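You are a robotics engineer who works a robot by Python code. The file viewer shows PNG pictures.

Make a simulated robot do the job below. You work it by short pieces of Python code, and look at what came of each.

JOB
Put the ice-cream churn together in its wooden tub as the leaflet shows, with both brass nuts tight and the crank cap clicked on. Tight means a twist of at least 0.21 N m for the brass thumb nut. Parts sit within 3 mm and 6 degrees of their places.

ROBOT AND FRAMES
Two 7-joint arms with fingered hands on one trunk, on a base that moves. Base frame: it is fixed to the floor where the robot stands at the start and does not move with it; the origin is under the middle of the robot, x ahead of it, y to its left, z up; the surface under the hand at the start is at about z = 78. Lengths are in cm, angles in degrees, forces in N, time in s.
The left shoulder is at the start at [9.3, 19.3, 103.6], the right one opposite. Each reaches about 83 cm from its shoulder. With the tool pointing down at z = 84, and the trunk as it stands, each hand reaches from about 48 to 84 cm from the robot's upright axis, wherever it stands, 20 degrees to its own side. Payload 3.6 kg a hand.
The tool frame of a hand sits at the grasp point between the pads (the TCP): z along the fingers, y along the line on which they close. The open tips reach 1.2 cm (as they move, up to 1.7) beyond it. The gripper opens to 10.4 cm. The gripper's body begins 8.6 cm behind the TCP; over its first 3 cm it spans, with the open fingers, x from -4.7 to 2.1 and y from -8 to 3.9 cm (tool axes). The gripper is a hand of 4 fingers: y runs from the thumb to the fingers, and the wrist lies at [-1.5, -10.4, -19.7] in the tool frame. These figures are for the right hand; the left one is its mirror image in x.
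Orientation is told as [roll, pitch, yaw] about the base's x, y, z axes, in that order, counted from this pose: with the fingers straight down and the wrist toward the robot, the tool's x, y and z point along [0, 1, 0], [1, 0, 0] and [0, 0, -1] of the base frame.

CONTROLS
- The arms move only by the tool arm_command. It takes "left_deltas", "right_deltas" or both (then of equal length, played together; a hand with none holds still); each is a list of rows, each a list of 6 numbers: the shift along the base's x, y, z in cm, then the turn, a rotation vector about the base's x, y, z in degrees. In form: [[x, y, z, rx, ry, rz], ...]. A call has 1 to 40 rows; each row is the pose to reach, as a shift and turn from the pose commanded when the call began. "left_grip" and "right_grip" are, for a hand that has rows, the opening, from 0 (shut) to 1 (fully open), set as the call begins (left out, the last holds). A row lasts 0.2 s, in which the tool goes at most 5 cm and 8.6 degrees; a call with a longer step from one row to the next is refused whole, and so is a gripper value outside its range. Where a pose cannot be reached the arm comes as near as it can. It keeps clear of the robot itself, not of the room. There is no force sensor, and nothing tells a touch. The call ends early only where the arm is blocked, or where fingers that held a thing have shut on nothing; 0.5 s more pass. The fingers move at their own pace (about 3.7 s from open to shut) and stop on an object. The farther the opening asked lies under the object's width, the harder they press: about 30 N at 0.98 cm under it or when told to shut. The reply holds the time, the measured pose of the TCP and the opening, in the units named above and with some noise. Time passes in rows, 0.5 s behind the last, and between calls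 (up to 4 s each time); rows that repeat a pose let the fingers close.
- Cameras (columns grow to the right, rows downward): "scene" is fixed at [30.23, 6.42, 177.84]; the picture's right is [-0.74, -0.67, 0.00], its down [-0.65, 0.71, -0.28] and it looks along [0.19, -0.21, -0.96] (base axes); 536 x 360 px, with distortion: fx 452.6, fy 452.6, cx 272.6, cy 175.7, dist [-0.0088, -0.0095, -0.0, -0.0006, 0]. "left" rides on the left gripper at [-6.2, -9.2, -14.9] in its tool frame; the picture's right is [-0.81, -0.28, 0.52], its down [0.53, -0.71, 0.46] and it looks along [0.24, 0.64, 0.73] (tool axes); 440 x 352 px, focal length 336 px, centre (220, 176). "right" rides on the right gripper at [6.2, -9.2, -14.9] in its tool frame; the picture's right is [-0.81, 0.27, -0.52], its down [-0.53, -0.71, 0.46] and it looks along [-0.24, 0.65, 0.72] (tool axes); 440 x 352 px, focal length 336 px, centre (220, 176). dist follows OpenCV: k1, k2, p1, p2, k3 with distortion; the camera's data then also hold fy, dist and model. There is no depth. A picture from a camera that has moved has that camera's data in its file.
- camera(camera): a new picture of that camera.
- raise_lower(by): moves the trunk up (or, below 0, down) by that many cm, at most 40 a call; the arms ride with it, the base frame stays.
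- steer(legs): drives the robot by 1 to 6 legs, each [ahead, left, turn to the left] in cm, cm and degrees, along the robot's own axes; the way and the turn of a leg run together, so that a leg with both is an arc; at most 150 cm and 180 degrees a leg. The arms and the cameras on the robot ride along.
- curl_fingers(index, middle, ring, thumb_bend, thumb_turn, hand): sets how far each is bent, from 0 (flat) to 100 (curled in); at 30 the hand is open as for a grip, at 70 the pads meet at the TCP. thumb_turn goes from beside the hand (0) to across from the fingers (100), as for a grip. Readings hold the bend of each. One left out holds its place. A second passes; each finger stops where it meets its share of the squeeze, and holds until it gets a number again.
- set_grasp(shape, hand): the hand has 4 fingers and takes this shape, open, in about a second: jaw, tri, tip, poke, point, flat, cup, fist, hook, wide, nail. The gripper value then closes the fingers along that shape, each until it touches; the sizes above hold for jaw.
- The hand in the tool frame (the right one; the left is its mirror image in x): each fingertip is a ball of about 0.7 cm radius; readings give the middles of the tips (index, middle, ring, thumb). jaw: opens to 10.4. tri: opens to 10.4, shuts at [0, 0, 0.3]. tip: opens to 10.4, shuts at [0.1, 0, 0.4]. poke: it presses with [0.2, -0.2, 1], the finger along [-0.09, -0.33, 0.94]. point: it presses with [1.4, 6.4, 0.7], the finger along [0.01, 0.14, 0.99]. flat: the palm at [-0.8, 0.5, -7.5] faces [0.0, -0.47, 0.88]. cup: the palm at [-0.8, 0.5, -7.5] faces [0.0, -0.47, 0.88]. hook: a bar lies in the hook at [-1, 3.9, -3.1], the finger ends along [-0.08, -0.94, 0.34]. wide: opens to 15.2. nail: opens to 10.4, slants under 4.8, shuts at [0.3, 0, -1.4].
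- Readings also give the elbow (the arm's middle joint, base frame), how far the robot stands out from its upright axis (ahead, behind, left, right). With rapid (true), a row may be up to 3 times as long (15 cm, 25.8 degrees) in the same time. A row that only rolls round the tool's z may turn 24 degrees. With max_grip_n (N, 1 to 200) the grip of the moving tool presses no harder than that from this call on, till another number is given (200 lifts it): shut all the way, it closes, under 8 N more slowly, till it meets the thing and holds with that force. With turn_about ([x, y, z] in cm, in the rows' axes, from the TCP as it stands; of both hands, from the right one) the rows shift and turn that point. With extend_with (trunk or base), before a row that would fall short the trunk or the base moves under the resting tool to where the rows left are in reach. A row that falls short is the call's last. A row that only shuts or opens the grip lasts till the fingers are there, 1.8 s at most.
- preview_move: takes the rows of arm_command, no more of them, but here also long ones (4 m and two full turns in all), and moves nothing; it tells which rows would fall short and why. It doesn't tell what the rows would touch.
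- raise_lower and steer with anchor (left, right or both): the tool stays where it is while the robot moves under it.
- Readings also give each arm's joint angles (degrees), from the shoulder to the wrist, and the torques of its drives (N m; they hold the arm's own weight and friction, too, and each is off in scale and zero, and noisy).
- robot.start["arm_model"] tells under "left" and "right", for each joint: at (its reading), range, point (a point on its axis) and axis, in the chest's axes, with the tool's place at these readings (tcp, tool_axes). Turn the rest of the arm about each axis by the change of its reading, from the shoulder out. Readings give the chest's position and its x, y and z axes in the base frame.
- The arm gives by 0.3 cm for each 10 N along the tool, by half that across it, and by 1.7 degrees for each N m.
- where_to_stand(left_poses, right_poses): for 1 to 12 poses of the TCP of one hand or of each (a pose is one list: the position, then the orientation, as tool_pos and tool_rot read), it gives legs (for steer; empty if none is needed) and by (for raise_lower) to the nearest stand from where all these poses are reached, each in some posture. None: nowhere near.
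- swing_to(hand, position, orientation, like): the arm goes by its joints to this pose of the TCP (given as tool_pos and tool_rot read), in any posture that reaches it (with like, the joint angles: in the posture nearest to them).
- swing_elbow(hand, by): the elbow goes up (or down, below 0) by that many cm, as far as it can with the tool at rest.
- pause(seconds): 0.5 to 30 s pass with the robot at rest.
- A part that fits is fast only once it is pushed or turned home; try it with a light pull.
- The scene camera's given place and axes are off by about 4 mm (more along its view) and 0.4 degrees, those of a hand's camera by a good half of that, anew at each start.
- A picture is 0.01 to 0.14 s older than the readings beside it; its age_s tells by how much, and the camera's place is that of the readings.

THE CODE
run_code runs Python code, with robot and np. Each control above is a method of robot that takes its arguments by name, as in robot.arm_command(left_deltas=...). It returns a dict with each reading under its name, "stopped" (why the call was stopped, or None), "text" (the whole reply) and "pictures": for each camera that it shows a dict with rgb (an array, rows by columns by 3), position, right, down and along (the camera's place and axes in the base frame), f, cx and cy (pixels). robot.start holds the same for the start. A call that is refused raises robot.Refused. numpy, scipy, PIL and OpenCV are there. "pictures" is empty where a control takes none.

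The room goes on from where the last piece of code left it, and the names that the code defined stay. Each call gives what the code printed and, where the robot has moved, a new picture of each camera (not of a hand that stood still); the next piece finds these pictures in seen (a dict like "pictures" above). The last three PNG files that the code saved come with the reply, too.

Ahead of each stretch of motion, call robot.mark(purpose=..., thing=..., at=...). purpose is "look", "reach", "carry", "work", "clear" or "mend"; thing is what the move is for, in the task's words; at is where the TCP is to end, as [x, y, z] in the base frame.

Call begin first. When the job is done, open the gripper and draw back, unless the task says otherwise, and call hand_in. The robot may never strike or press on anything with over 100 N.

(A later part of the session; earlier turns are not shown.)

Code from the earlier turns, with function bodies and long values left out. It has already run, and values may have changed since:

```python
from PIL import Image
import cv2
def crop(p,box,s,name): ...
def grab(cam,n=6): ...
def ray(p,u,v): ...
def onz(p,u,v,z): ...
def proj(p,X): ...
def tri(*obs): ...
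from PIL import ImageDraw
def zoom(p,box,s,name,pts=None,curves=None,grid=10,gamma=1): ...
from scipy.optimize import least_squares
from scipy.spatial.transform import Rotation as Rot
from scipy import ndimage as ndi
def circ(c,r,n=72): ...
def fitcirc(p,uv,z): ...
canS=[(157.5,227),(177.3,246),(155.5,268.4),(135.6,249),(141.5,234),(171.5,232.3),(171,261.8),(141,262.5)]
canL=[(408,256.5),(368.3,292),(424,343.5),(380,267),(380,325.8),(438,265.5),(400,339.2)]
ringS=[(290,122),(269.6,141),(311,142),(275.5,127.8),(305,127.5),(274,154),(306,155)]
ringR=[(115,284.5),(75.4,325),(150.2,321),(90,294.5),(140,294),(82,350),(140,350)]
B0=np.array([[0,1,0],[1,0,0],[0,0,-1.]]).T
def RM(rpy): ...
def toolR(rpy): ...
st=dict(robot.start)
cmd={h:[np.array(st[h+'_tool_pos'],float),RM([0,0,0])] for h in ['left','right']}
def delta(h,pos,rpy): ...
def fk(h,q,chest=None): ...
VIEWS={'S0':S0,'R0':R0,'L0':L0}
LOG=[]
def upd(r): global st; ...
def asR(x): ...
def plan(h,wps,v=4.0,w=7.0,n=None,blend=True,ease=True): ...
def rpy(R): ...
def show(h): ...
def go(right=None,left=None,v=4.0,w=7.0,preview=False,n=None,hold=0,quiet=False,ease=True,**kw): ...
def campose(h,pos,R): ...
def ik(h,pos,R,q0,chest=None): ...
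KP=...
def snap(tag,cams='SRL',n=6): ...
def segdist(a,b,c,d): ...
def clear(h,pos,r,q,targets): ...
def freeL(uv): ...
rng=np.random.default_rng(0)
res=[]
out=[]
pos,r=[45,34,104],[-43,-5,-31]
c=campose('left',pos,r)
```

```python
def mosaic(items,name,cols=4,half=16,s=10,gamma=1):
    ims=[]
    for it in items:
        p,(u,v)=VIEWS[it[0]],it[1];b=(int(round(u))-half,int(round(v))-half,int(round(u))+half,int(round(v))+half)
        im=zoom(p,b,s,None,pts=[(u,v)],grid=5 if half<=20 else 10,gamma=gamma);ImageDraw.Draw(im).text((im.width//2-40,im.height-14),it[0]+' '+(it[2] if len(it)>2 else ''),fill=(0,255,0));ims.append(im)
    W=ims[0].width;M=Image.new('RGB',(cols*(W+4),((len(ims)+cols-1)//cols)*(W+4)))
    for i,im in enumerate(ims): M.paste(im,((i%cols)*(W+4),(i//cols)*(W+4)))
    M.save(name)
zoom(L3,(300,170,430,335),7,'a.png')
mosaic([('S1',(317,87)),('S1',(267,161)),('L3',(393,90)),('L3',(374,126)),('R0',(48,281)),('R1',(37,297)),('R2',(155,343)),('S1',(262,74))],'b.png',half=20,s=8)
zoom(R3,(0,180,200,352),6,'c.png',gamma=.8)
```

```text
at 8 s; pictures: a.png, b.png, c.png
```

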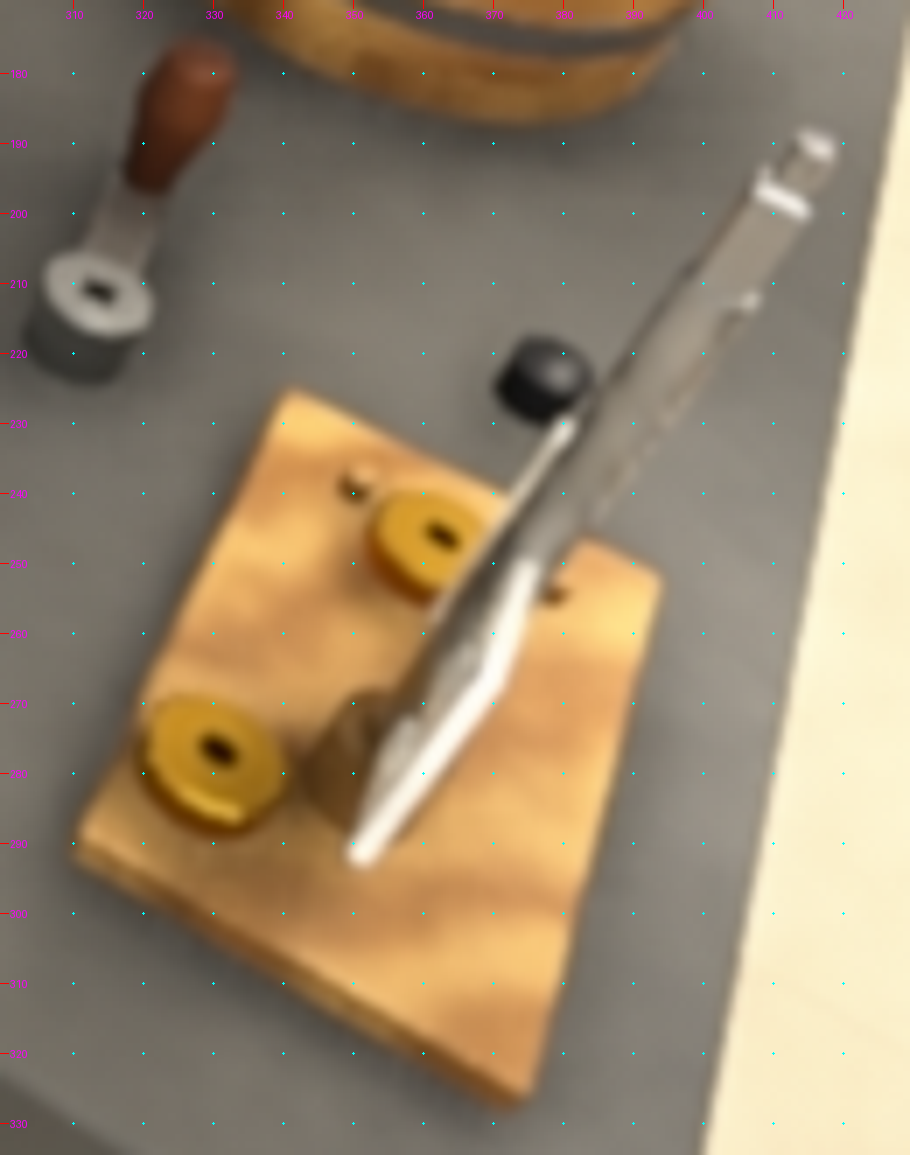

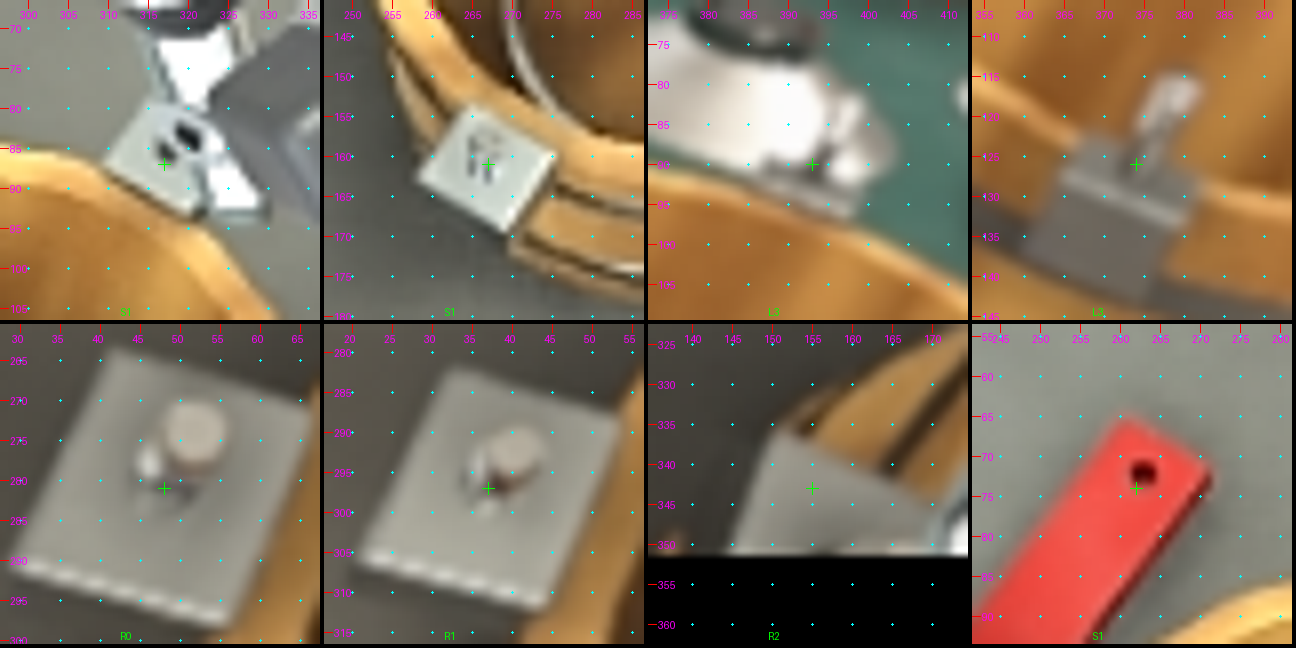

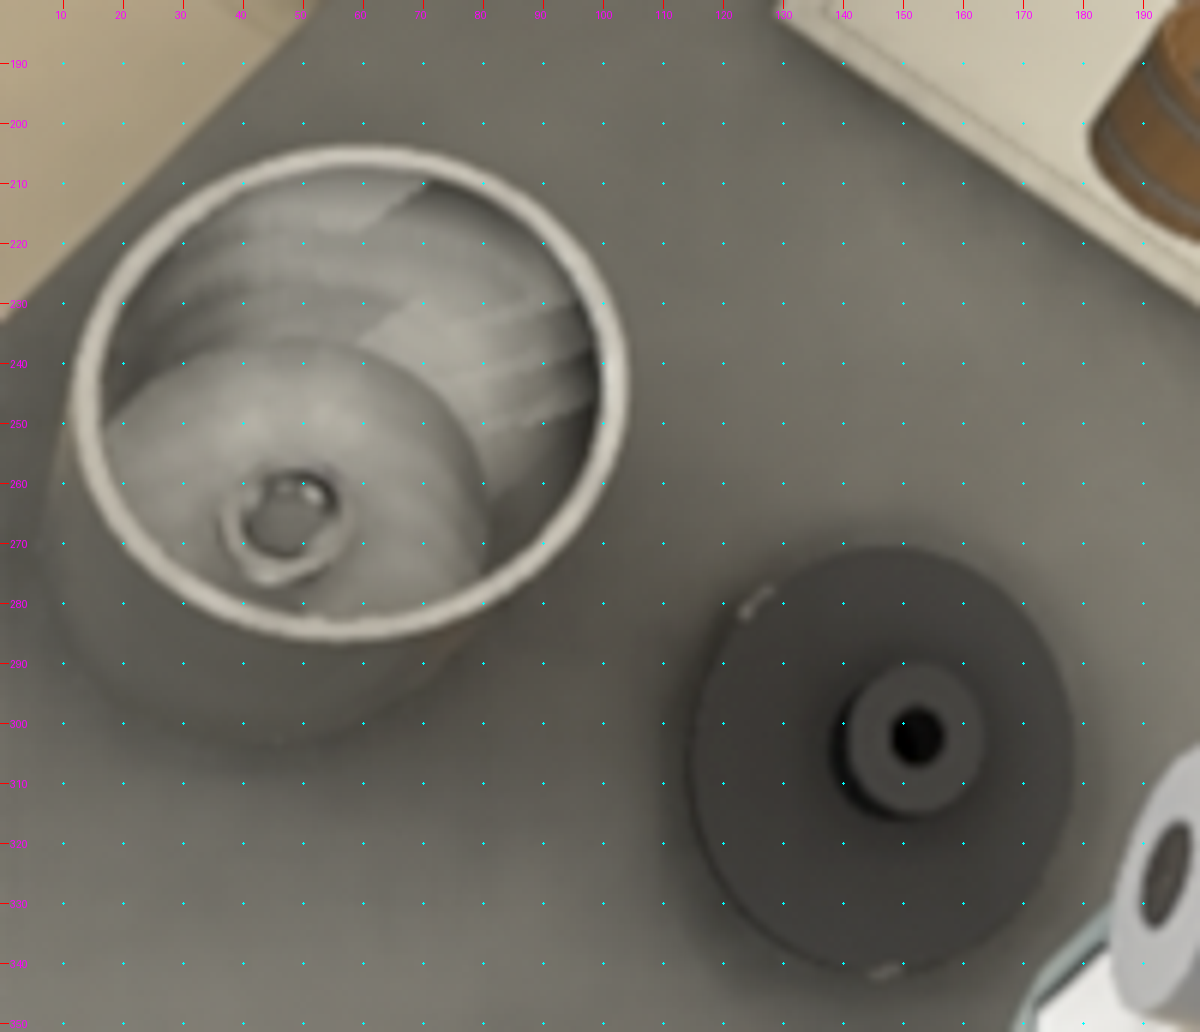

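```python
def gray(p,ch=None):
    a=p['rgb'].astype(float);return a.mean(2) if ch is None else a[...,ch]
def blob(p,u,v,r,dark=True,ch=0):
    g=gray(p,ch)*(1 if dark else -1)
    for it in range(3):
        yy,xx=np.mgrid[-r:r+.01:.2,-r:r+.01:.2];z=ndi.map_coordinates(g,[v+yy,u+xx],order=3,mode='nearest');d=np.hypot(xx,yy)
        bg=np.median(z[(d>r*.85)&(d<=r)]);lo=z[d<r*.8].min()
        w=np.clip(((bg-z)/(bg-lo)-.35)/.3,0,1)*(d<=r);u+=(w*xx).sum()/w.sum();v+=(w*yy).sum()/w.sum()
    return (float(u),float(v))
def edgepts(p,curve,mode,span=3,ch=None,minc=8):
    """curve: Nx2 closed px; mode 'ridge', 'up' (brighter outward), 'down', 'any'"""
    g=gray(p,ch) if not isinstance(ch,np.ndarray) else ch
    c=curve.mean(0);out=[];t=np.gradient(curve,axis=0);s=np.arange(-span,span+.01,.1)
    gs=ndi.spline_filter(g)
    for x,tt in zip(curve,t):
        n=np.array([tt[1],-tt[0]]);n/=np.linalg.norm(n)
        if n@(x-c)<0:n=-n
        if not(2<x[0]<g.shape[1]-3 and 2<x[1]<g.shape[0]-3):continue
        z=ndi.map_coordinates(gs,[x[1]+s*n[1],x[0]+s*n[0]],order=3,prefilter=False,mode='mirror')
        if mode=='ridge': f=ndi.gaussian_filter1d(z,8,mode='nearest');f=f-f.min()
        else:
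            f=np.gradient(ndi.gaussian_filter1d(z,4,mode='nearest'))*10;f={'up':f,'down':-f,'any':abs(f)}[mode]
        k=f.argmax()
        if 1<k<len(s)-2 and f[k]>minc: out.append(x+s[k]*n)
    return np.array(out)
def camM(p): return np.stack([p['right'],p['down'],p['along']],1)
for n,h,pos,rd in[('R0','right',[49.62,-20.5,112.86],robot.start),('R1','right',[49.62,-20.5,120.86],LOG[0]),('L0','left',[55.97,20.25,112.08],robot.start),('L1','left',[55.97,20.25,120.08],LOG[0])]:
    VIEWS[n]['cmd']=[np.array(pos),np.eye(3)];VIEWS[n]['read']=[np.array(rd[h+'_tool_pos']),np.array(rd[h+'_tool_rot'])]
MNT={}
for c in 'RL':
    Ms=[(v['cmd'][1]@B0).T@camM(v) for k,v in VIEWS.items() if k[0]==c]
    MNT[c]=(np.array([6.2 if c=='R' else -6.2,-9.2,-14.9]),Rot.from_matrix(Ms).mean().as_matrix())
def toolpose(v,c):
    if 'tp' in v: return v['tp']
    Tc=camM(v)@MNT[c][1].T;Ts=[toolR(v['read'][1]),Tc]+([] if v.get('loaded') else [v['cmd'][1]@B0])
    T=Rot.from_matrix(Ts).mean().as_matrix()
    v['tp']=(np.mean([v['read'][0],v['position']-T@MNT[c][0]]+([] if v.get('loaded') else [v['cmd'][0]]),0),T);return v['tp']
CAL={c:np.zeros(6) for c in 'SRL'};VN={}
def rv(x): return cv2.Rodrigues(np.radians(np.array(x,float)))[0]
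def cam(n,cal=None,vn=None):
    v=VIEWS[n];c=n[0];e=(cal or CAL)[c];q=dict(v)
    if c=='S': M0=camM(v);pos=v['position']+M0@e[:3];M=M0@rv(e[3:])
    else:
        p,T=toolpose(v,c);d=(VN if vn is None else vn).get(n,np.zeros(6));p=p+d[:3];T=rv(d[3:])@T
        pos=p+T@(MNT[c][0]+e[:3]);M=T@MNT[c][1]@rv(e[3:]);q['tool']=(p,T)
    q['position']=pos;q['right'],q['down'],q['along']=M.T;return q
OBS={};CIR={};LM={};CP={}
def obs(name,view,uv,s=.3): OBS.setdefault(name,{})[view]=(np.array(uv,float),s)
def rays(p,uv):
    uv=np.atleast_2d(np.array(uv,float))
    if 'dist' in p:
        K=np.array([[p['f'],0,p['cx']],[0,p['fy'],p['cy']],[0,0,1]]);xy=cv2.undistortPoints(uv[:,None].copy(),K,np.array(p['dist']))[:,0]
    else: xy=(uv-[p['cx'],p['cy']])/p['f']
    return np.c_[xy,np.ones(len(xy))]@camM(p).T
def circres(p,uv,c):
    d=rays(p,uv);X=p['position']+d*((c[2]-p['position'][2])/d[:,2])[:,None]
    a=np.arctan2(X[:,1]-c[1],X[:,0]-c[0]);f=lambda a:np.atleast_2d(proj(p,np.c_[c[0]+c[3]*np.cos(a),c[1]+c[3]*np.sin(a),c[2]+0*a]))
    q=f(a);t=f(a+.01)-q;t/=np.linalg.norm(t,axis=1)[:,None];e=uv-q;return e[:,0]*t[:,1]-e[:,1]*t[:,0]
CONS=[]
def BA(verbose=True):
    global COV
    vs=sorted({v for o in list(OBS.values())+list(CIR.values()) for v in o});hv=[v for v in vs if v[0]!='S']
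    ln=[k for k in OBS if len(OBS[k])>1 or k in LM];cn=list(CIR)
    for k in ln:
        if k not in LM: LM[k]=tri(*[(cam(v),*o[0]) for v,o in OBS[k].items()])[0]
    x0=np.concatenate([CAL[c] for c in 'SRL']+[VN.get(v,np.zeros(6)) for v in hv]+[LM[k] for k in ln]+[CP[k] for k in cn])
    def un(x):
        cal={c:x[6*i:6*i+6] for i,c in enumerate('SRL')};o=18;vn={v:x[o+6*i:o+6*i+6] for i,v in enumerate(hv)};o+=6*len(hv)
        lm={k:x[o+3*i:o+3*i+3] for i,k in enumerate(ln)};o+=3*len(ln);return cal,vn,lm,{k:x[o+4*i:o+4*i+4] for i,k in enumerate(cn)}
    byv={v:[k for k in ln if v in OBS[k]] for v in vs}
    def f(x):
        cal,vn,lm,cp=un(x);C={v:cam(v,cal,vn) for v in vs}
        r=[cal['S']/[.35,.35,.7,.35,.35,.35],cal['R']/.22,cal['L']/.22]+[vn[v]/[.045,.045,.045,.09,.09,.09] for v in hv]
        for v,ks in byv.items():
            if ks:
                e=((np.atleast_2d(proj(C[v],[lm[k] for k in ks]))-[OBS[k][v][0] for k in ks])/np.array([OBS[k][v][1] for k in ks])[:,None]).ravel()
                r.append(e/(1+(e/3)**2)**.25)
        for k in cn:
            for v,(uv,s) in CIR[k].items():
                e=circres(C[v],uv,cp[k])/s;r.append(e/(1+(e/2)**2)**.35*np.sqrt(min(1,6/len(uv))))
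        for g in CONS: r.append(np.atleast_1d(g(lm,cp)))
        return np.concatenate(r)
    s=least_squares(f,x0,max_nfev=15);cal,vn,lm,cp=un(s.x);CAL.update(cal);VN.update(vn);LM.update(lm);CP.update(cp)
    sd=un(np.sqrt(np.diag(np.linalg.pinv(s.jac.T@s.jac))))
    print('cost',round(s.cost*2,1),'n',len(s.fun));[print(c,CAL[c],'+-',sd[0][c]) for c in 'SRL']
    if verbose:
        for k in ln:
            if verbose is True or k in verbose: print(k,LM[k],'+-',sd[2][k],{v:(proj(cam(v),LM[k])-o[0]).round(1).tolist() for v,o in OBS[k].items()})
        for k in cn:
            if verbose is True or k in verbose: print(k,CP[k],'+-',sd[3][k],{v:(len(o[0]),round(float(np.median(abs(circres(cam(v),o[0],CP[k])))),2)) for v,o in CIR[k].items()})
for name,l in dict(hL=[('S1',214.6,136.5,3.5),('R0',94.3,201.3,5),('R1',82,221,4.5),('R2',174,257,5.5),('L3',279.5,144,3)],
  hR=[('S1',263,72,3),('R0',207.5,247.5,4.5),('R1',189,260.5,4),('L3',312,112.3,2.6)],
  boss=[('S1',238.7,99.8,4.5),('R0',159.4,221.3,6.5),('R1',142,238.5,5.5),('L3',299.5,119,3.2)],
  lid=[('S1',190.8,194.7,5),('R2',75.5,228.7,8),('R3',152.3,302,8)],
  hub=[('S1',223.7,223.3,4.5),('R2',19.5,294.5,8),('L3',313.7,211,4)],
  nut1=[('S1',251.5,255.7,4),('L3',362.5,246,4.5)],nut2=[('S1',218.8,284.7,4),('L3',330.7,276.7,5)]).items():
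    for v,a,b,r in l:
        uv=blob(VIEWS[v],a,b,r);obs(name,v,uv,.25 if v[0]!='S' else .2)
        if np.hypot(uv[0]-a,uv[1]-b)>.8: print('moved',name,v,uv)
for name,l in dict(lugA=[('S1',258,162.3),('R0',41.7,263.2),('R1',32.4,281.6),('R2',150.3,335.2),('L3',364.2,126.8)],lugB=[('S1',269.3,169.8),('R0',28.5,291.2),('R1',20.3,306.2),('L3',379.8,133.6)],
  studL=[('R0',51.7,273.9),('R1',40.6,292.4),('L3',379.2,116.3)],
  b1=[('S1',246,231),('L3',340.7,224.6)],b2=[('S1',280.5,253),('L3',394.5,252)],b3=[('S1',242.3,314.6),('L3',374.8,325.5)],b4=[('S1',206.7,291),('L3',310.3,288.2)],
  dtop=[('S1',229.3,278.7),('L3',416,190.3)]).items():
    for v,a,b in l: obs(name,v,(a,b),.7)
CP['can']=np.array([54.6,13.4,88,4.1]);CIR['can']={'S1':(np.array(canS),.5),'L0':(np.array(canL),.5),'R3':(np.array([(59,205.3),(14,245),(56,284.4),(112,243),(30,215.3),(96,219.3),(96,272),(26,275)]),.5),'L3':(np.array([(248,176.2),(226.3,192),(262,217.3),(284.3,201)]),.5)}
CP['ring']=np.array([52,-24,79,4.9]);CIR['ring']={'S1':(np.array(ringS),.7),'R0':(np.array(ringR),.7)}
BA()
```

```text
moved hL R1 (82.70732681029347, 220.23044247448718)
moved hR R1 (186.85618669099046, 260.2848594664922)
moved hR L3 (312.83138631462833, 111.14147590505195)
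cost 47.2 n 185
S [ 0.1   0.02  0.01 -0.09  0.37 -0.02] +- [0.28 0.27 0.25 0.17 0.17 0.14]
R [ 0.2  -0.06 -0.01  0.06 -0.09 -0.08] +- [0.15 0.16 0.16 0.16 0.17 0.13]
L [-0.16 -0.06 -0.17 -0.08  0.04  0.07] +- [0.16 0.15 0.16 0.16 0.17 0.16]
hL [ 65.05 -13.1   79.33] +- [0.21 0.18 0.23] {'S1': [0.0, 0.0], 'R0': [-0.0, 0.0], 'R1': [0.0, 0.1], 'R2': [-0.0, -0.0], 'L3': [-0.1, -0.1]}
hR [ 67.91 -32.77  79.7 ] +- [0.25 0.24 0.3 ] {'S1': [0.1, 0.1], 'R0': [0.1, -0.2], 'R1': [0.0, 0.0], 'L3': [0.1, 0.1]}
boss [ 66.6  -23.01  81.37] +- [0.23 0.2  0.25] {'S1': [-0.0, -0.1], 'R0': [-0.0, 0.1], 'R1': [-0.0, -0.0], 'L3': [0.0, 0.0]}
lid [58.92  0.56 80.64] +- [0.22 0.15 0.33] {'S1': [-0.1, 0.1], 'R2': [0.1, 0.0], 'R3': [0.1, 0.0]}
hub [49.23  0.22 80.14] +- [0.17 0.15 0.18] {'S1': [0.1, 0.0], 'R2': [-0.0, -0.1], 'L3': [-0.1, -0.0]}
nut1 [39.97  1.28 80.54] +- [0.17 0.15 0.18] {'S1': [0.0, 0.0], 'L3': [-0.0, -0.0]}
nut2 [40.91 10.29 80.51] +- [0.16 0.15 0.17] {'S1': [0.0, 0.0], 'L3': [-0.0, -0.0]}
lugA [ 50.49 -12.5   91.54] +- [0.18 0.15 0.21] {'S1': [-0.2, 0.3], 'R0': [0.1, -0.4], 'R1': [-0.1, -0.1], 'R2': [0.3, 0.4], 'L3': [0.1, 0.3]}
lugB [ 47.8  -12.97  91.48] +- [0.18 0.15 0.21] {'S1': [0.1, -0.1], 'R0': [-0.2, -0.1], 'R1': [0.2, 0.0], 'L3': [0.0, 0.0]}
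studL [ 49.38 -13.89  93.8 ] +- [0.18 0.15 0.21] {'R0': [0.2, 0.3], 'R1': [-0.3, -0.3], 'L3': [-0.1, -0.1]}
b1 [44.69 -1.92 79.05] +- [0.2  0.22 0.28] {'S1': [-0.0, -0.0], 'L3': [0.0, 0.0]}
b2 [35.81 -3.44 79.07] +- [0.2  0.23 0.27] {'S1': [0.2, 0.2], 'L3': [-0.2, -0.1]}
b3 [33.35 11.39 79.18] +- [0.18 0.2  0.26] {'S1': [-0.3, -0.4], 'L3': [0.2, 0.2]}
b4 [42.16 12.98 79.13] +- [0.18 0.19 0.27] {'S1': [-0.2, -0.2], 'L3': [0.1, 0.1]}
dtop [38.48  7.64 97.16] +- [0.16 0.18 0.17] {'S1': [-0.1, -0.1], 'L3': [0.1, 0.1]}
can [54.23 13.08 87.96  4.08] +- [0.15 0.14 0.16 0.02] {'S1': (8, 0.11), 'L0': (7, 0.28), 'R3': (8, 0.73), 'L3': (4, 0.34)}
ring [ 51.19 -23.83  80.17   4.83] +- [0.29 0.28 0.96 0.1 ] {'S1': (7, 0.33), 'R0': (7, 0.27)}
at 8 s; pictures: none, as the robot has not moved
```

```python
def addcirc(k,v,mode,span=2.5,s=.25,ch=None,rngdeg=None,minc=8,n=72):
    c=circ(CP[k][:3],CP[k][3],n);cv=proj(cam(v),c)
    e=edgepts(VIEWS[v],cv,mode,span,ch,minc)
    if rngdeg is not None and len(e):
        X=np.array([onz(cam(v),*x,CP[k][2]) for x in e]);a=np.degrees(np.arctan2(X[:,1]-CP[k][1],X[:,0]-CP[k][0]))
        e=e[np.any([(a-lo)%360<=(hi-lo) for lo,hi in rngdeg],0)]
    if len(e)>2: CIR.setdefault(k,{})[v]=(e,s)
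    return e
for v in['S1','L0','L1','R3','L3']: addcirc('can',v,'ridge',3)
for v in['S1','R0','R1']: addcirc('ring',v,'ridge',3,ch=2,s=.4,rngdeg=[(-180,80)] if v=='S1' else None)
CP['rim']=np.array([51.2,-23.8,91,9.0])
wood=lambda v:VIEWS[v]['rgb'][...,0].astype(float)-VIEWS[v]['rgb'][...,2]
for v,rg in[('S1',[(-65,85),(-190,-95)]),('R0',[(-60,85)]),('R1',[(-60,85)]),('L3',[(-65,10),(-170,-95)])]: addcirc('rim',v,'down',3,ch=wood(v),s=.5,rngdeg=rg)
CONS[:]=[lambda l,c:np.r_[(l['hL'][2]-l['hR'][2])/.02,(l['boss'][:2]-(l['hL'][:2]+l['hR'][:2])/2)/.03,(c['ring'][:2]-c['rim'][:2])/.02,(l['nut1'][2]-l['nut2'][2])/.03]]
for name,l in dict(lfR=[('S1',213.7,64),('R0',196,184.9),('L3',265.3,103.5)],lfL=[('S1',110.3,207.5),('L0',339.5,210.7),('R2',49.8,121),('R3',128.5,182.5)]).items():
    for v,a,b in l: obs(name,v,(a,b),.6)
BA()
ims=[zoom(VIEWS[v],b,s,None,curves=[proj(cam(v),circ(CP[k][:3],CP[k][3])) for k in('rim','ring')],pts=np.vstack([CIR['rim'][v][0],proj(cam(v),[LM['studL'],np.r_[2*CP['rim'][:2]-LM['studL'][:2],LM['studL'][2]]])]),grid=0).save(n) for v,b,s,n in[('S1',(240,70,345,185),8,'a.png'),('L3',(310,70,440,195),7,'b.png')]]
```

```text
cost 49.7 n 745
S [ 0.08  0.01 -0.02 -0.09  0.38 -0.06] +- [0.25 0.25 0.22 0.15 0.15 0.12]
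R [ 0.21  0.    0.15  0.03 -0.05 -0.06] +- [0.13 0.14 0.14 0.15 0.15 0.12]
L [-0.2  -0.04 -0.22 -0.23 -0.08  0.1 ] +- [0.14 0.14 0.13 0.13 0.15 0.14]
hL [ 65.17 -13.13  79.07] +- [0.19 0.16 0.19] {'S1': [-0.0, -0.0], 'R0': [0.0, -0.0], 'R1': [-0.0, 0.0], 'R2': [0.0, -0.1], 'L3': [0.1, -0.2]}
hR [ 68.21 -33.01  79.08] +- [0.22 0.2  0.19] {'S1': [0.0, 0.0], 'R0': [0.1, -0.1], 'R1': [0.1, 0.0], 'L3': [-0.4, 0.6]}
boss [ 66.71 -23.07  81.09] +- [0.21 0.18 0.19] {'S1': [0.0, 0.0], 'R0': [-0.1, 0.1], 'R1': [-0.1, 0.0], 'L3': [0.3, -0.1]}
lid [59.    0.55 80.43] +- [0.2  0.14 0.29] {'S1': [-0.1, 0.1], 'R2': [0.1, -0.0], 'R3': [-0.0, 0.1]}
hub [49.3   0.22 79.91] +- [0.16 0.13 0.15] {'S1': [0.1, -0.0], 'R2': [-0.0, -0.0], 'L3': [-0.1, -0.0]}
nut1 [40.    1.28 80.33] +- [0.16 0.14 0.14] {'S1': [-0.0, -0.0], 'L3': [0.0, 0.0]}
nut2 [40.94 10.3  80.33] +- [0.15 0.12 0.14] {'S1': [-0.0, -0.0], 'L3': [0.0, -0.0]}
lugA [ 50.57 -12.52  91.33] +- [0.17 0.14 0.18] {'S1': [-0.3, 0.4], 'R0': [0.1, -0.3], 'R1': [-0.1, -0.1], 'R2': [0.3, 0.3], 'L3': [0.1, 0.4]}
lugB [ 47.87 -12.99  91.28] +- [0.16 0.14 0.19] {'S1': [-0.1, 0.0], 'R0': [-0.2, -0.0], 'R1': [0.2, 0.0], 'L3': [0.1, 0.0]}
studL [ 49.46 -13.91  93.59] +- [0.17 0.14 0.19] {'R0': [0.2, 0.3], 'R1': [-0.3, -0.3], 'L3': [-0.1, -0.1]}
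b1 [44.74 -1.94 78.81] +- [0.19 0.21 0.26] {'S1': [-0.1, -0.0], 'L3': [0.0, 0.0]}
b2 [35.83 -3.46 78.83] +- [0.18 0.21 0.25] {'S1': [0.2, 0.2], 'L3': [-0.1, -0.1]}
b3 [33.35 11.4  79.  ] +- [0.17 0.18 0.25] {'S1': [-0.3, -0.4], 'L3': [0.2, 0.2]}
b4 [42.19 13.   78.93] +- [0.17 0.18 0.26] {'S1': [-0.3, -0.3], 'L3': [0.2, 0.1]}
dtop [38.52  7.65 97.06] +- [0.15 0.17 0.16] {'S1': [-0.2, -0.2], 'L3': [0.1, 0.1]}
lfR [ 78.9  -26.78  78.38] +- [0.29 0.24 0.3 ] {'S1': [0.2, 0.1], 'R0': [-0.0, 0.1], 'L3': [-0.3, -0.2]}
lfL [70.83 14.61 78.35] +- [0.28 0.16 0.42] {'S1': [0.2, 0.1], 'L0': [0.1, -0.2], 'R2': [-0.2, 0.6], 'R3': [0.1, -0.9]}
can [54.31 13.1  87.76  4.06] +- [0.14 0.12 0.13 0.01] {'S1': (58, 0.08), 'L0': (47, 0.13), 'R3': (73, 0.12), 'L3': (73, 0.13), 'L1': (42, 0.11)}
ring [ 51.15 -23.82  80.2    4.77] +- [0.19 0.16 0.27 0.03] {'S1': (53, 0.14), 'R0': (53, 0.09), 'R1': (50, 0.07)}
rim [ 51.15 -23.82  90.83   8.93] +- [0.19 0.16 0.19 0.05] {'S1': (51, 0.17), 'R0': (18, 0.28), 'R1': (27, 0.3), 'L3': (30, 0.17)}
at 8 s; pictures: a.png, b.png
```

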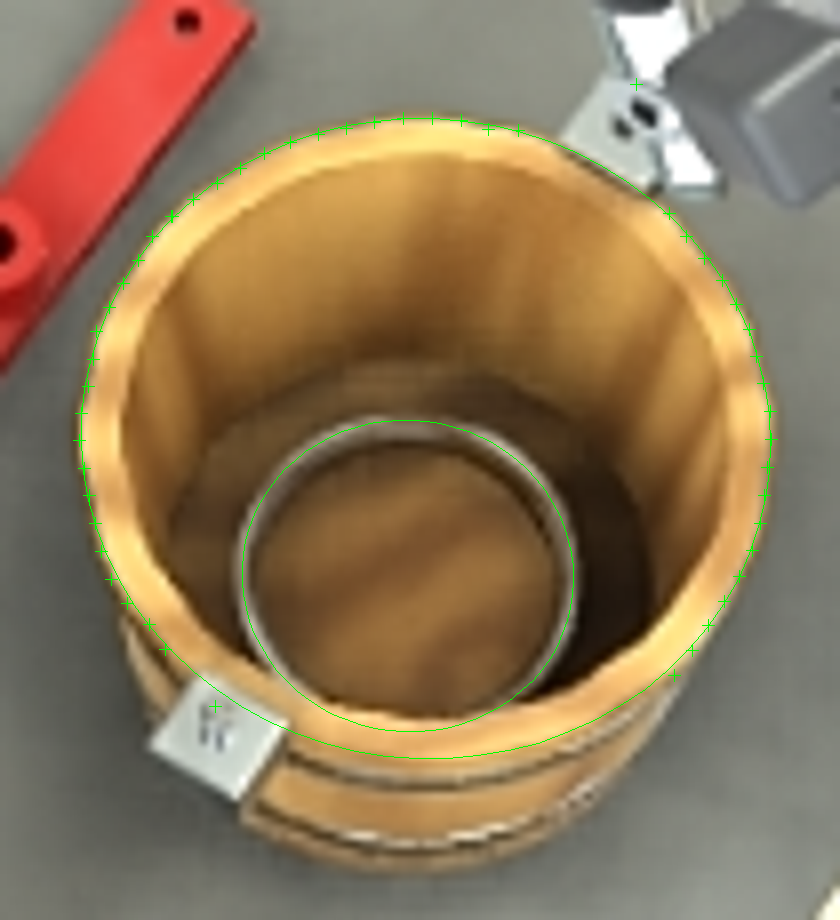

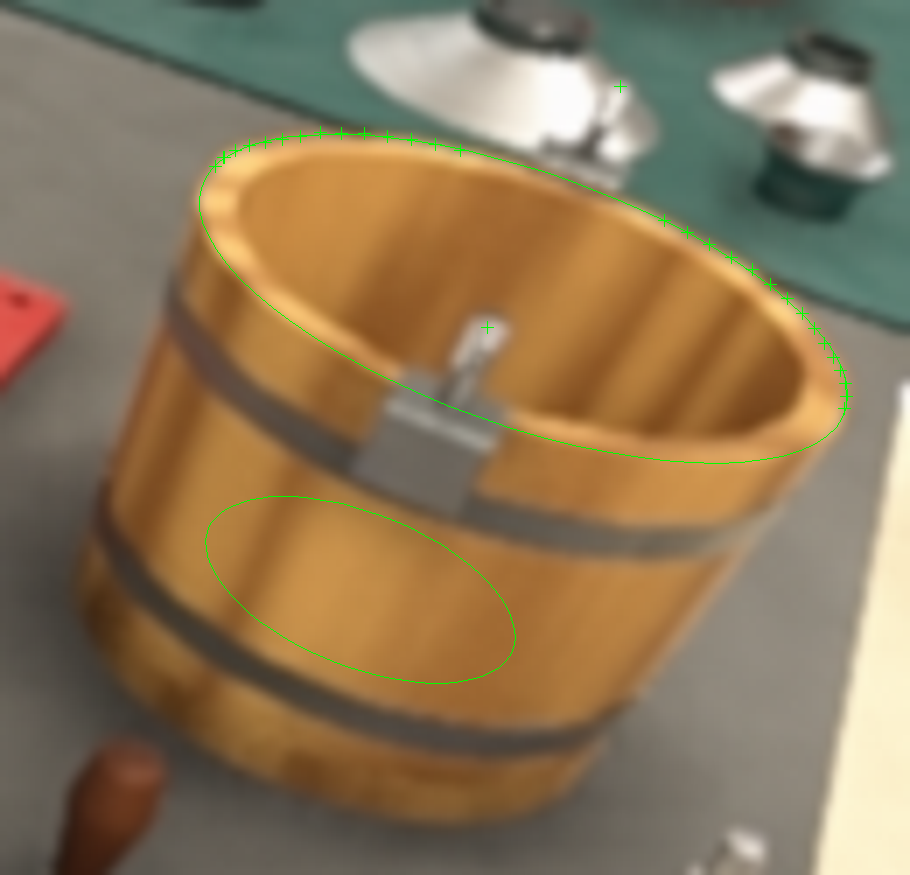

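```python
def armclear(h,pos,r,pt):
    q,e=ik(h,pos,r,st[h+'_joint angles']);_,_,pts=fk(h,q);return round(segdist(np.array(pt),np.array(pt),pts[3],pts[5]),1),pts[3],q,round(e,2)
Y=26
g=np.r_[CP['can'][:2],86.8]+toolR([0,0,Y])@[.5,0,0]
print(g,armclear('right',g,[0,0,Y],LM['dtop']))
wp=[(g+[0,-.5,9],[0,0,Y-1]),(g+[0,0,4],[0,0,Y]),(g,None)]
go(wp,preview=True)
robot.mark(purpose='reach',thing='churn can',at=g.round(1).tolist())
go(wp,v=3)
snap('4')
```

```text
[54.09 13.55 86.8 ] (np.float64(11.6), array([ 39.11, -20.62, 107.76]), array([ 116.03,    8.05,  -91.16,   91.18, -128.68,   69.45, -116.09]), np.float64(0.0))
8 rows: every row is in reach
right cmd [54.09 13.55 86.8 ] [ 0.  0. 26.] | read [54.02, 13.7, 86.71] [-0.1, -0.2, 25.8] open 10.36 bend [30.0, 30.0, 30.0, 30.0, 97.0]
   q [116.4, 7.5, -91.9, 91.0, -128.9, 69.4, -115.1] tau [15.61, -0.74, 7.6, 0.26, -0.65, -0.27, 0.03] tips [[0.57, 5.84, 0.28], [-1.13, 5.99, 0.41], [-2.83, 5.81, 0.02], [-0.02, -5.93, 0.2]]
["right joints allow a turn about the tool's z of: [80.0, -40.0]"]
at 10 s; pictures: scene, right
```

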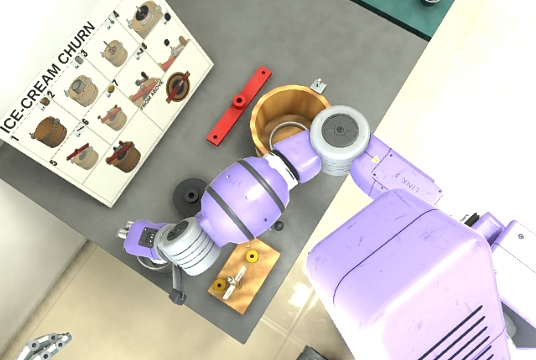

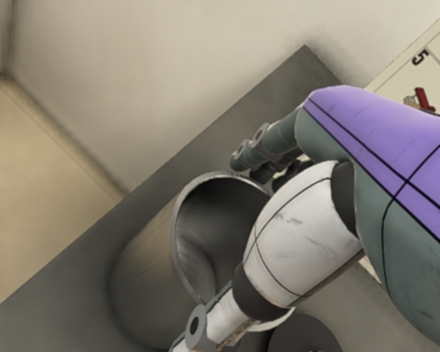

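```python
def tipsW(n):
    p,T=cam(n)['tool'];return p+VIEWS[n]['tips']@T.T
def ballc(c,X,r=.7):
    d=X-c['position'];d/=np.linalg.norm(d);a=np.cross(d,[0,0,1.]);a/=np.linalg.norm(a);b=np.cross(d,a);t=np.linspace(0,6.3,30)[:,None]
    return proj(c,X+r*(a*np.cos(t)+b*np.sin(t)))
def sameL(n,ref='L3'):
    VIEWS[n]['tp']=toolpose(VIEWS[ref],'L');VN[n]=VN[ref]
sameL('L4')
zoom(R4,(100,110,330,352),5,'a.png',curves=[proj(cam('R4'),circ(CP['can'][:3],CP['can'][3])),proj(cam('R4'),circ(np.r_[CP['can'][:2],78],4.2))]+[ballc(cam('R4'),x) for x in tipsW('R4')],grid=0)
zoom(L4,(200,60,440,300),5,'b.png',curves=[ballc(cam('L4'),x) for x in tipsW('R4')],grid=0)
zoom(S4,(300,68,340,108),20,'c.png',grid=5)
```

```text
at 10 s; pictures: a.png, b.png, c.png
```

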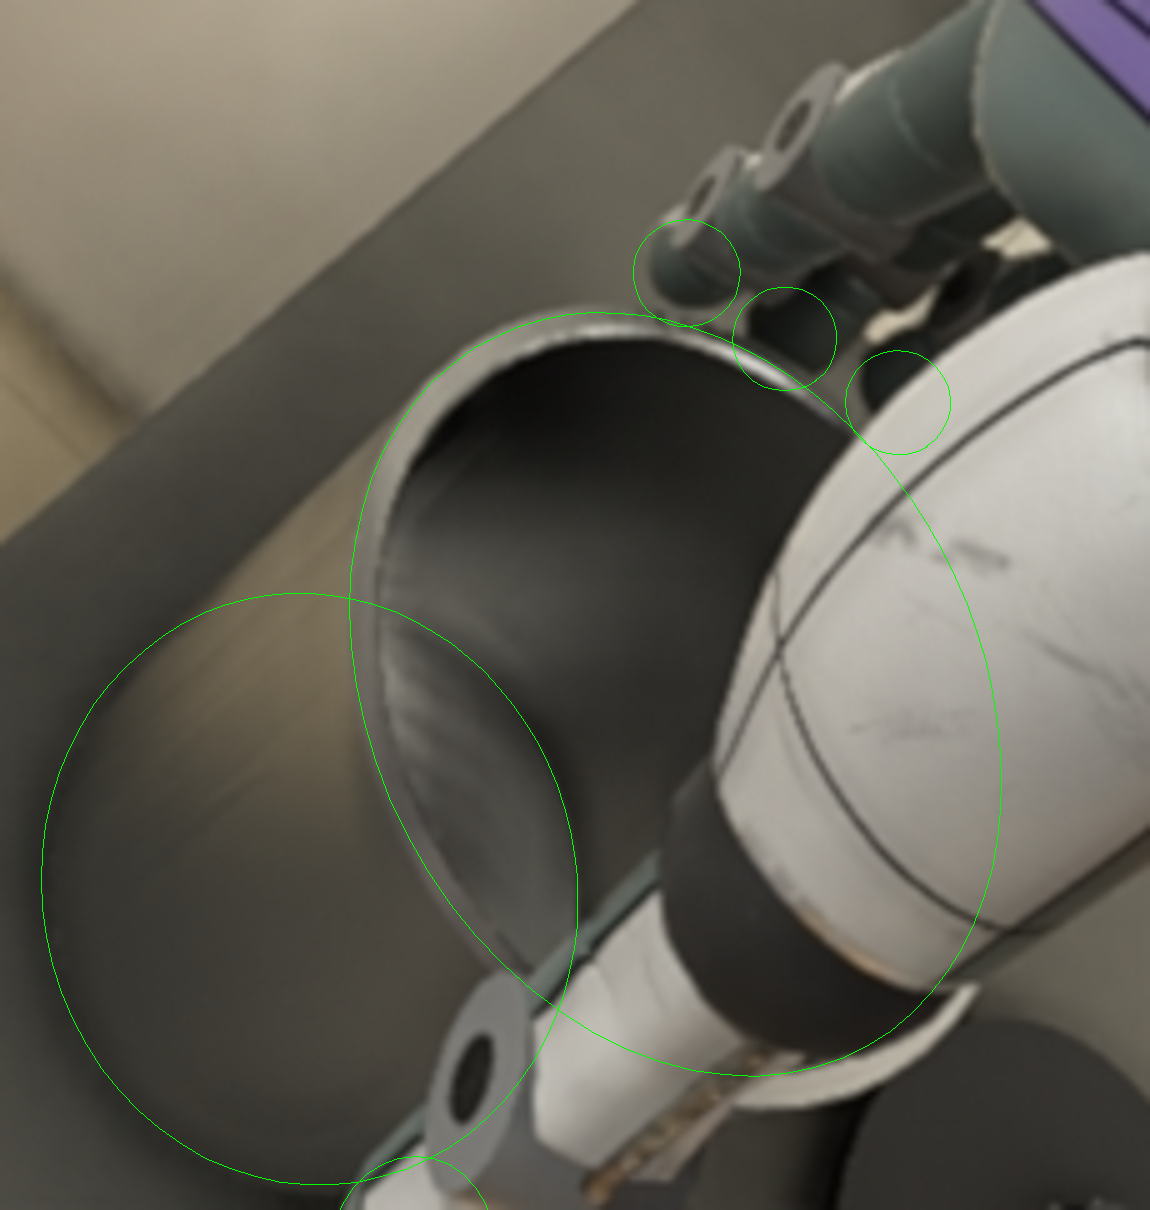

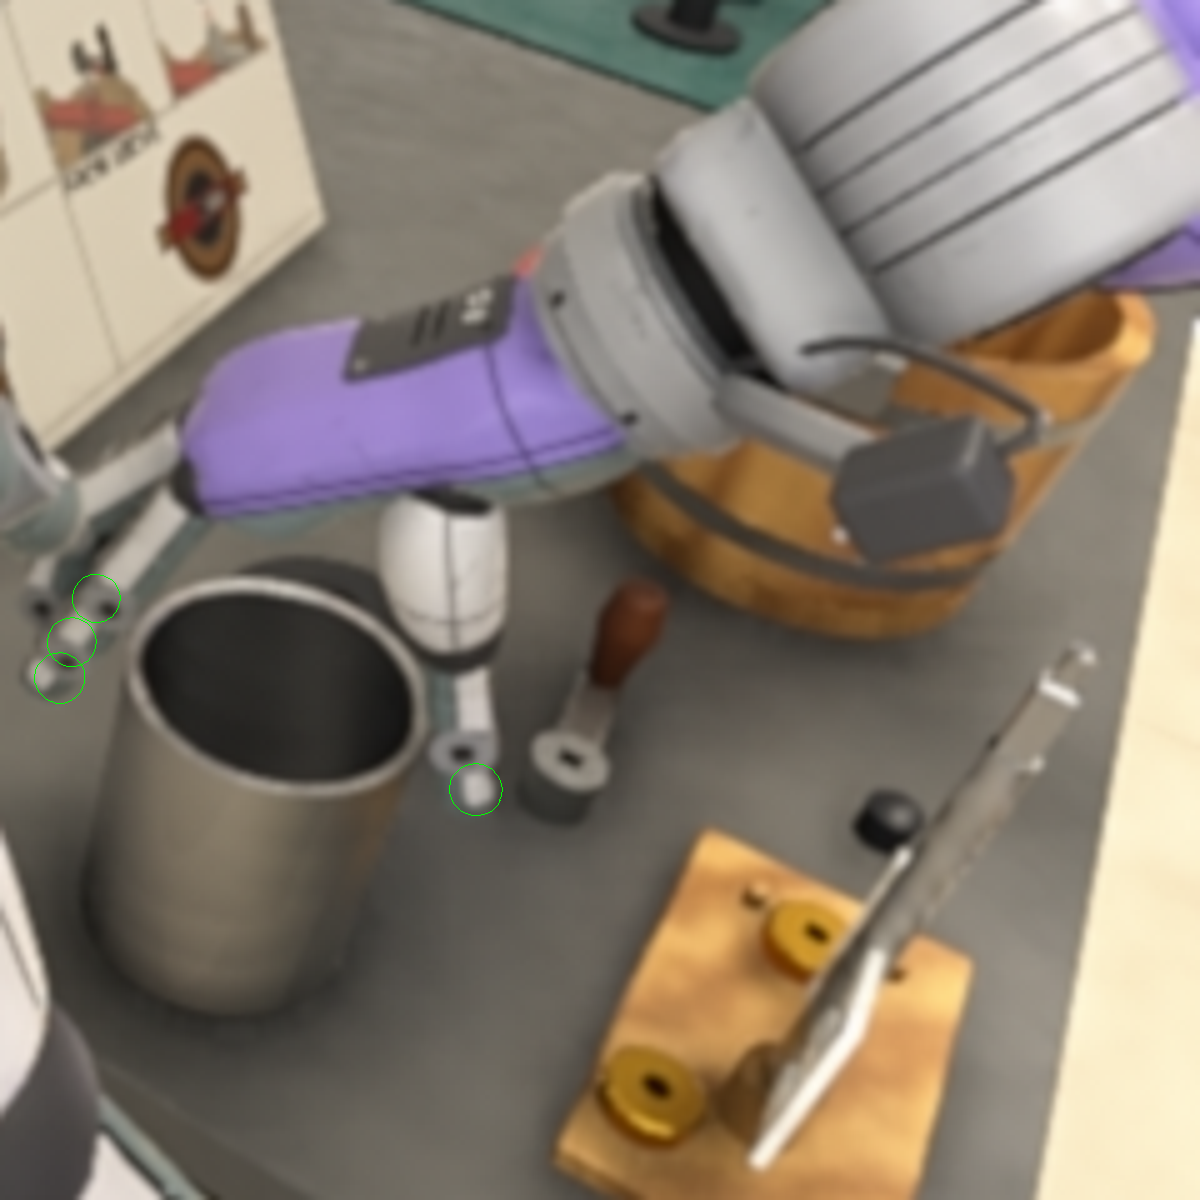

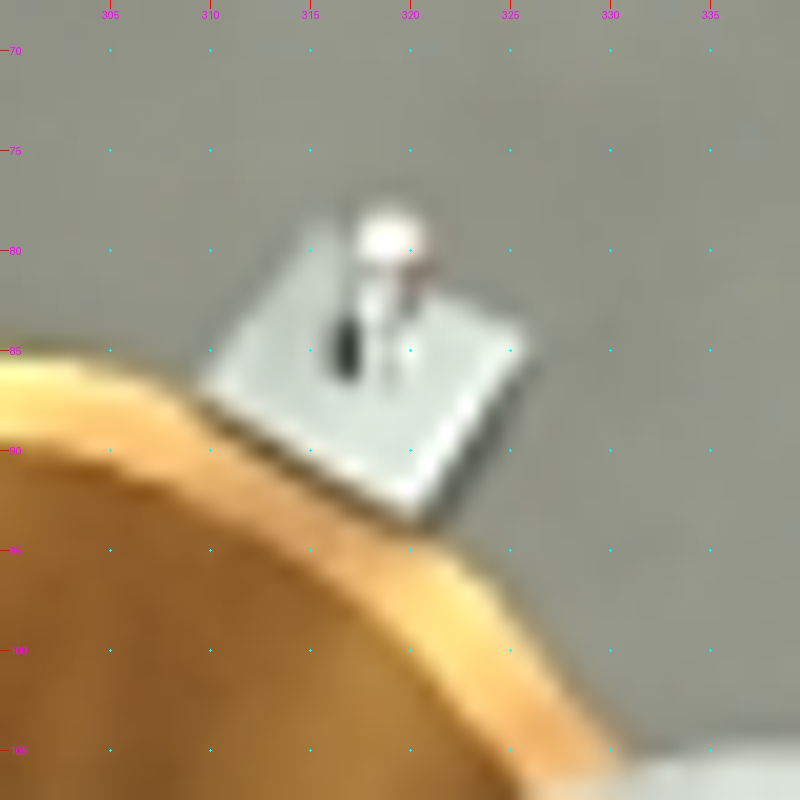

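```python
def Z(box,s,pts): return np.array([(box[0]+x/s-.5,box[1]+y/s-.5) for x,y in pts])
CIR['can']['R4']=(Z((100,110),5,[(600,323),(500,347),(420,430),(375,530),(370,650),(395,780),(450,890),(700,340),(780,378),(780,1095),(860,1077),(930,1035),(965,995)]),.6)
obs('studR','S4',(319,79.5),.3);obs('studR','L3',(398,82.3),.7)
CONS.append(lambda l,c:np.r_[((l['studL'][:2]+l['studR'][:2])/2-c['rim'][:2])/.02,(l['studL'][2]-l['studR'][2])/.02,(np.linalg.norm(l['studL']-l['studR'])-np.linalg.norm(l['hL']-l['hR']))/.03])
BA(['can','rim','ring','studL','studR','hL'])
print(VN['R4'],cam('R4')['tool'][1].T@(CP['can'][:3]-cam('R4')['tool'][0]))
robot.mark(purpose='reach',thing='churn can',at=g.round(1).tolist())
go([(None,None)],right_grip=0.0,max_grip_n=20)
snap('5');sameL('L5')
zoom(R5,(100,110,330,352),4,'a.png',curves=[proj(cam('R4'),circ(CP['can'][:3],CP['can'][3])),proj(cam('R4'),circ(np.r_[CP['can'][:2],78],4.2))],grid=0)
zoom(L5,(200,130,340,280),6,'b.png',curves=[proj(cam('L3'),circ(CP['can'][:3],CP['can'][3])),proj(cam('L3'),circ(np.r_[CP['can'][:2],78],4.2))],grid=0)
```

```text
cost 62.7 n 772
S [ 0.03  0.06  0.11 -0.    0.35 -0.07] +- [0.24 0.24 0.2  0.14 0.14 0.12]
R [ 0.29  0.17  0.18  0.01  0.02 -0.16] +- [0.12 0.13 0.13 0.13 0.12 0.11]
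L [-0.26  0.08 -0.21 -0.23 -0.11  0.1 ] +- [0.13 0.13 0.13 0.13 0.14 0.13]
hL [ 65.28 -13.13  79.16] +- [0.18 0.15 0.18] {'S1': [0.0, -0.0], 'R0': [-0.0, -0.1], 'R1': [-0.1, 0.0], 'R2': [0.0, -0.1], 'L3': [0.1, -0.2]}
studL [ 49.58 -13.9   93.7 ] +- [0.16 0.13 0.17] {'R0': [0.3, 0.4], 'R1': [-0.3, -0.2], 'L3': [0.0, -0.2]}
studR [ 53.01 -33.7   93.7 ] +- [0.19 0.16 0.17] {'S4': [-0.0, 0.3], 'L3': [0.1, -0.6]}
can [54.4  13.06 87.87  4.05] +- [0.13 0.11 0.12 0.01] {'S1': (58, 0.08), 'L0': (47, 0.13), 'R3': (73, 0.09), 'L3': (73, 0.14), 'L1': (42, 0.12), 'R4': (13, 0.41)}
ring [ 51.29 -23.8   80.3    4.75] +- [0.17 0.14 0.23 0.03] {'S1': (53, 0.12), 'R0': (53, 0.09), 'R1': (50, 0.07)}
rim [ 51.29 -23.8   90.9    8.91] +- [0.17 0.14 0.18 0.04] {'S1': (51, 0.18), 'R0': (18, 0.22), 'R1': (27, 0.32), 'L3': (30, 0.17)}
[ 0.01  0.05 -0.01  0.   -0.01  0.  ] [-0.7   0.08 -1.13]
right cmd [54.09 13.55 86.8 ] [ 0.  0. 26.] | read [54.01, 13.71, 86.76] [-0.2, -0.2, 25.8] open 7.99 bend [42.0, 41.0, 45.0, 38.0, 98.0]
   q [116.4, 7.5, -91.8, 91.1, -128.9, 69.4, -115.2] tau [15.73, -0.19, 7.95, -0.2, -0.54, -0.26, 0.0] tips [[0.62, 4.28, 0.37], [-1.11, 4.49, 0.4], [-2.89, 4.03, -0.03], [0.12, -4.65, 0.36]]
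["right joints allow a turn about the tool's z of: [80.0, -40.0]"]
at 12 s; pictures: scene, right, a.png, b.png
```

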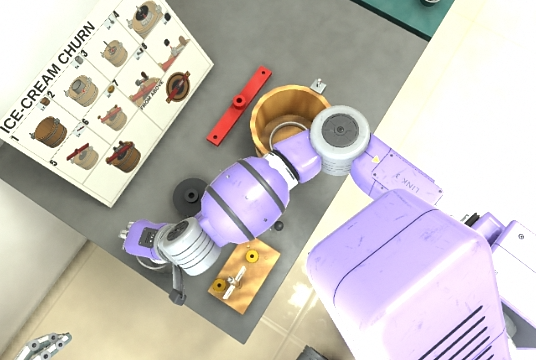

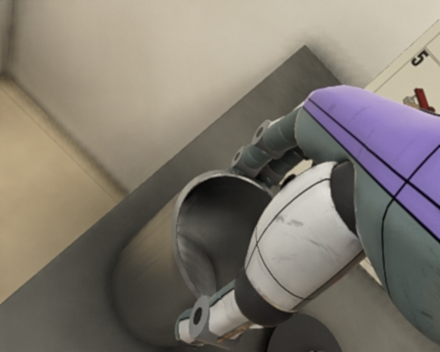

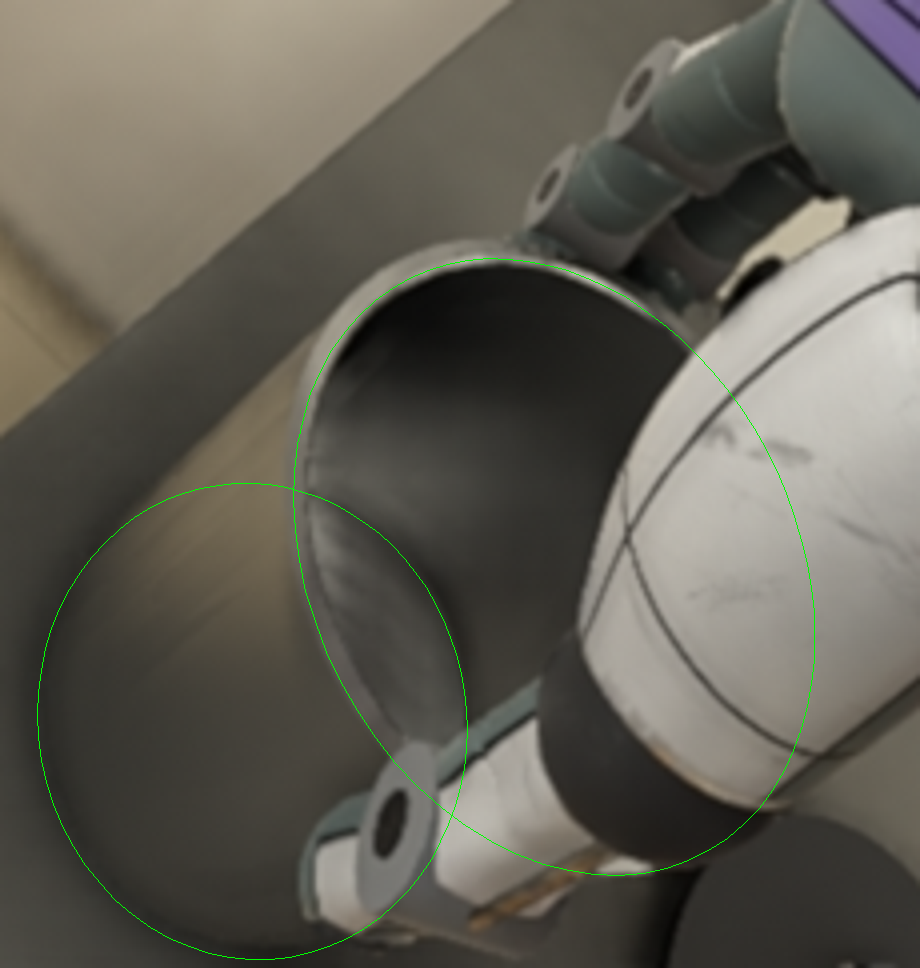

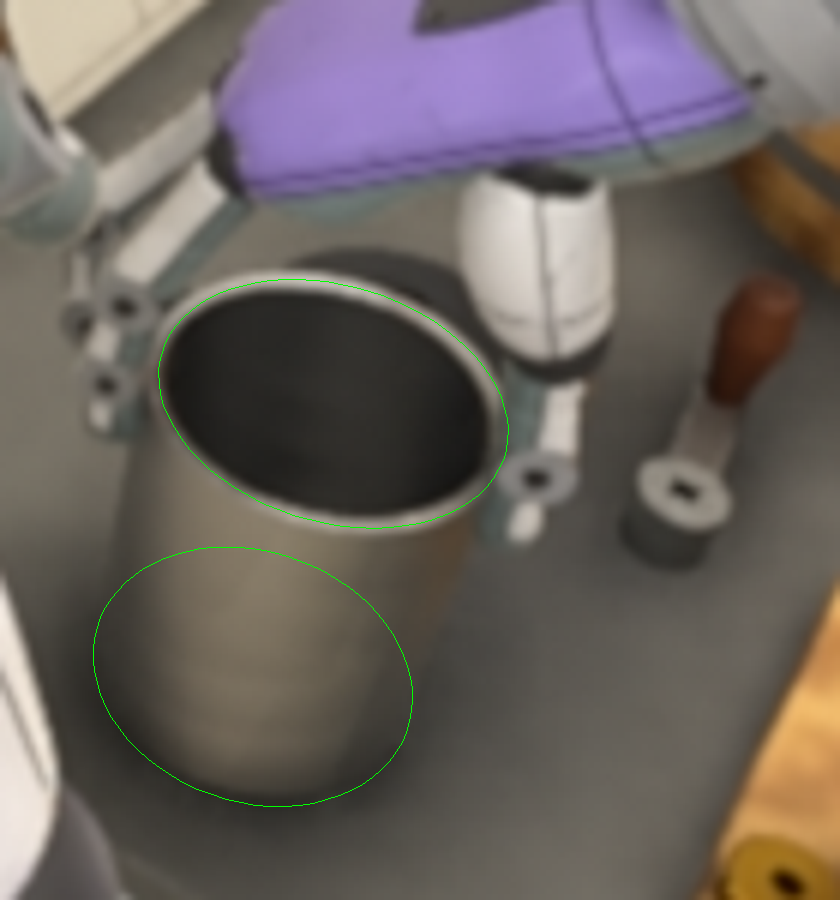

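```python
Y=10
TC=CP['rim'][:2].copy()
t=np.r_[TC,101]+toolR([0,0,Y])@[.7,-.1,0]
robot.mark(purpose='carry',thing='churn can',at=[round(t[0],1),round(t[1],1),88.2])
wp=[(g+[0,0,6],None),([53.5,5,101],[0,0,22]),([52.5,-7,104.5],[0,0,16]),(np.r_[t[:2]+[0,1],104.5],[0,0,Y]),(t,None)]
go(wp,preview=True)
go(wp,v=3.3)
snap('6');sameL('L6')
zoom(L6,(320,20,440,160),7,'b.png')
zoom(R6,(80,130,330,352),4,'a.png')
```

```text
16 rows: every row is in reach
right cmd [ 51.07 -23.13 101.  ] [ 0.  0. 10.] | read [50.95, -23.3, 100.79] [-0.1, 0.2, 9.9] open 7.92 bend [42.0, 41.0, 45.0, 38.0, 99.0]
   q [125.2, 67.8, -75.3, 120.1, -105.0, 77.6, -136.6] tau [11.12, -0.71, 8.12, -1.31, -0.63, -0.71, 0.1] tips [[0.62, 4.28, 0.37], [-1.18, 4.45, 0.35], [-2.71, 4.01, -0.02], [0.07, -4.87, 0.31]]
["right joints allow a turn about the tool's z of: [280.0, -20.0]"]
at 16 s; pictures: scene, right, b.png, a.png
```

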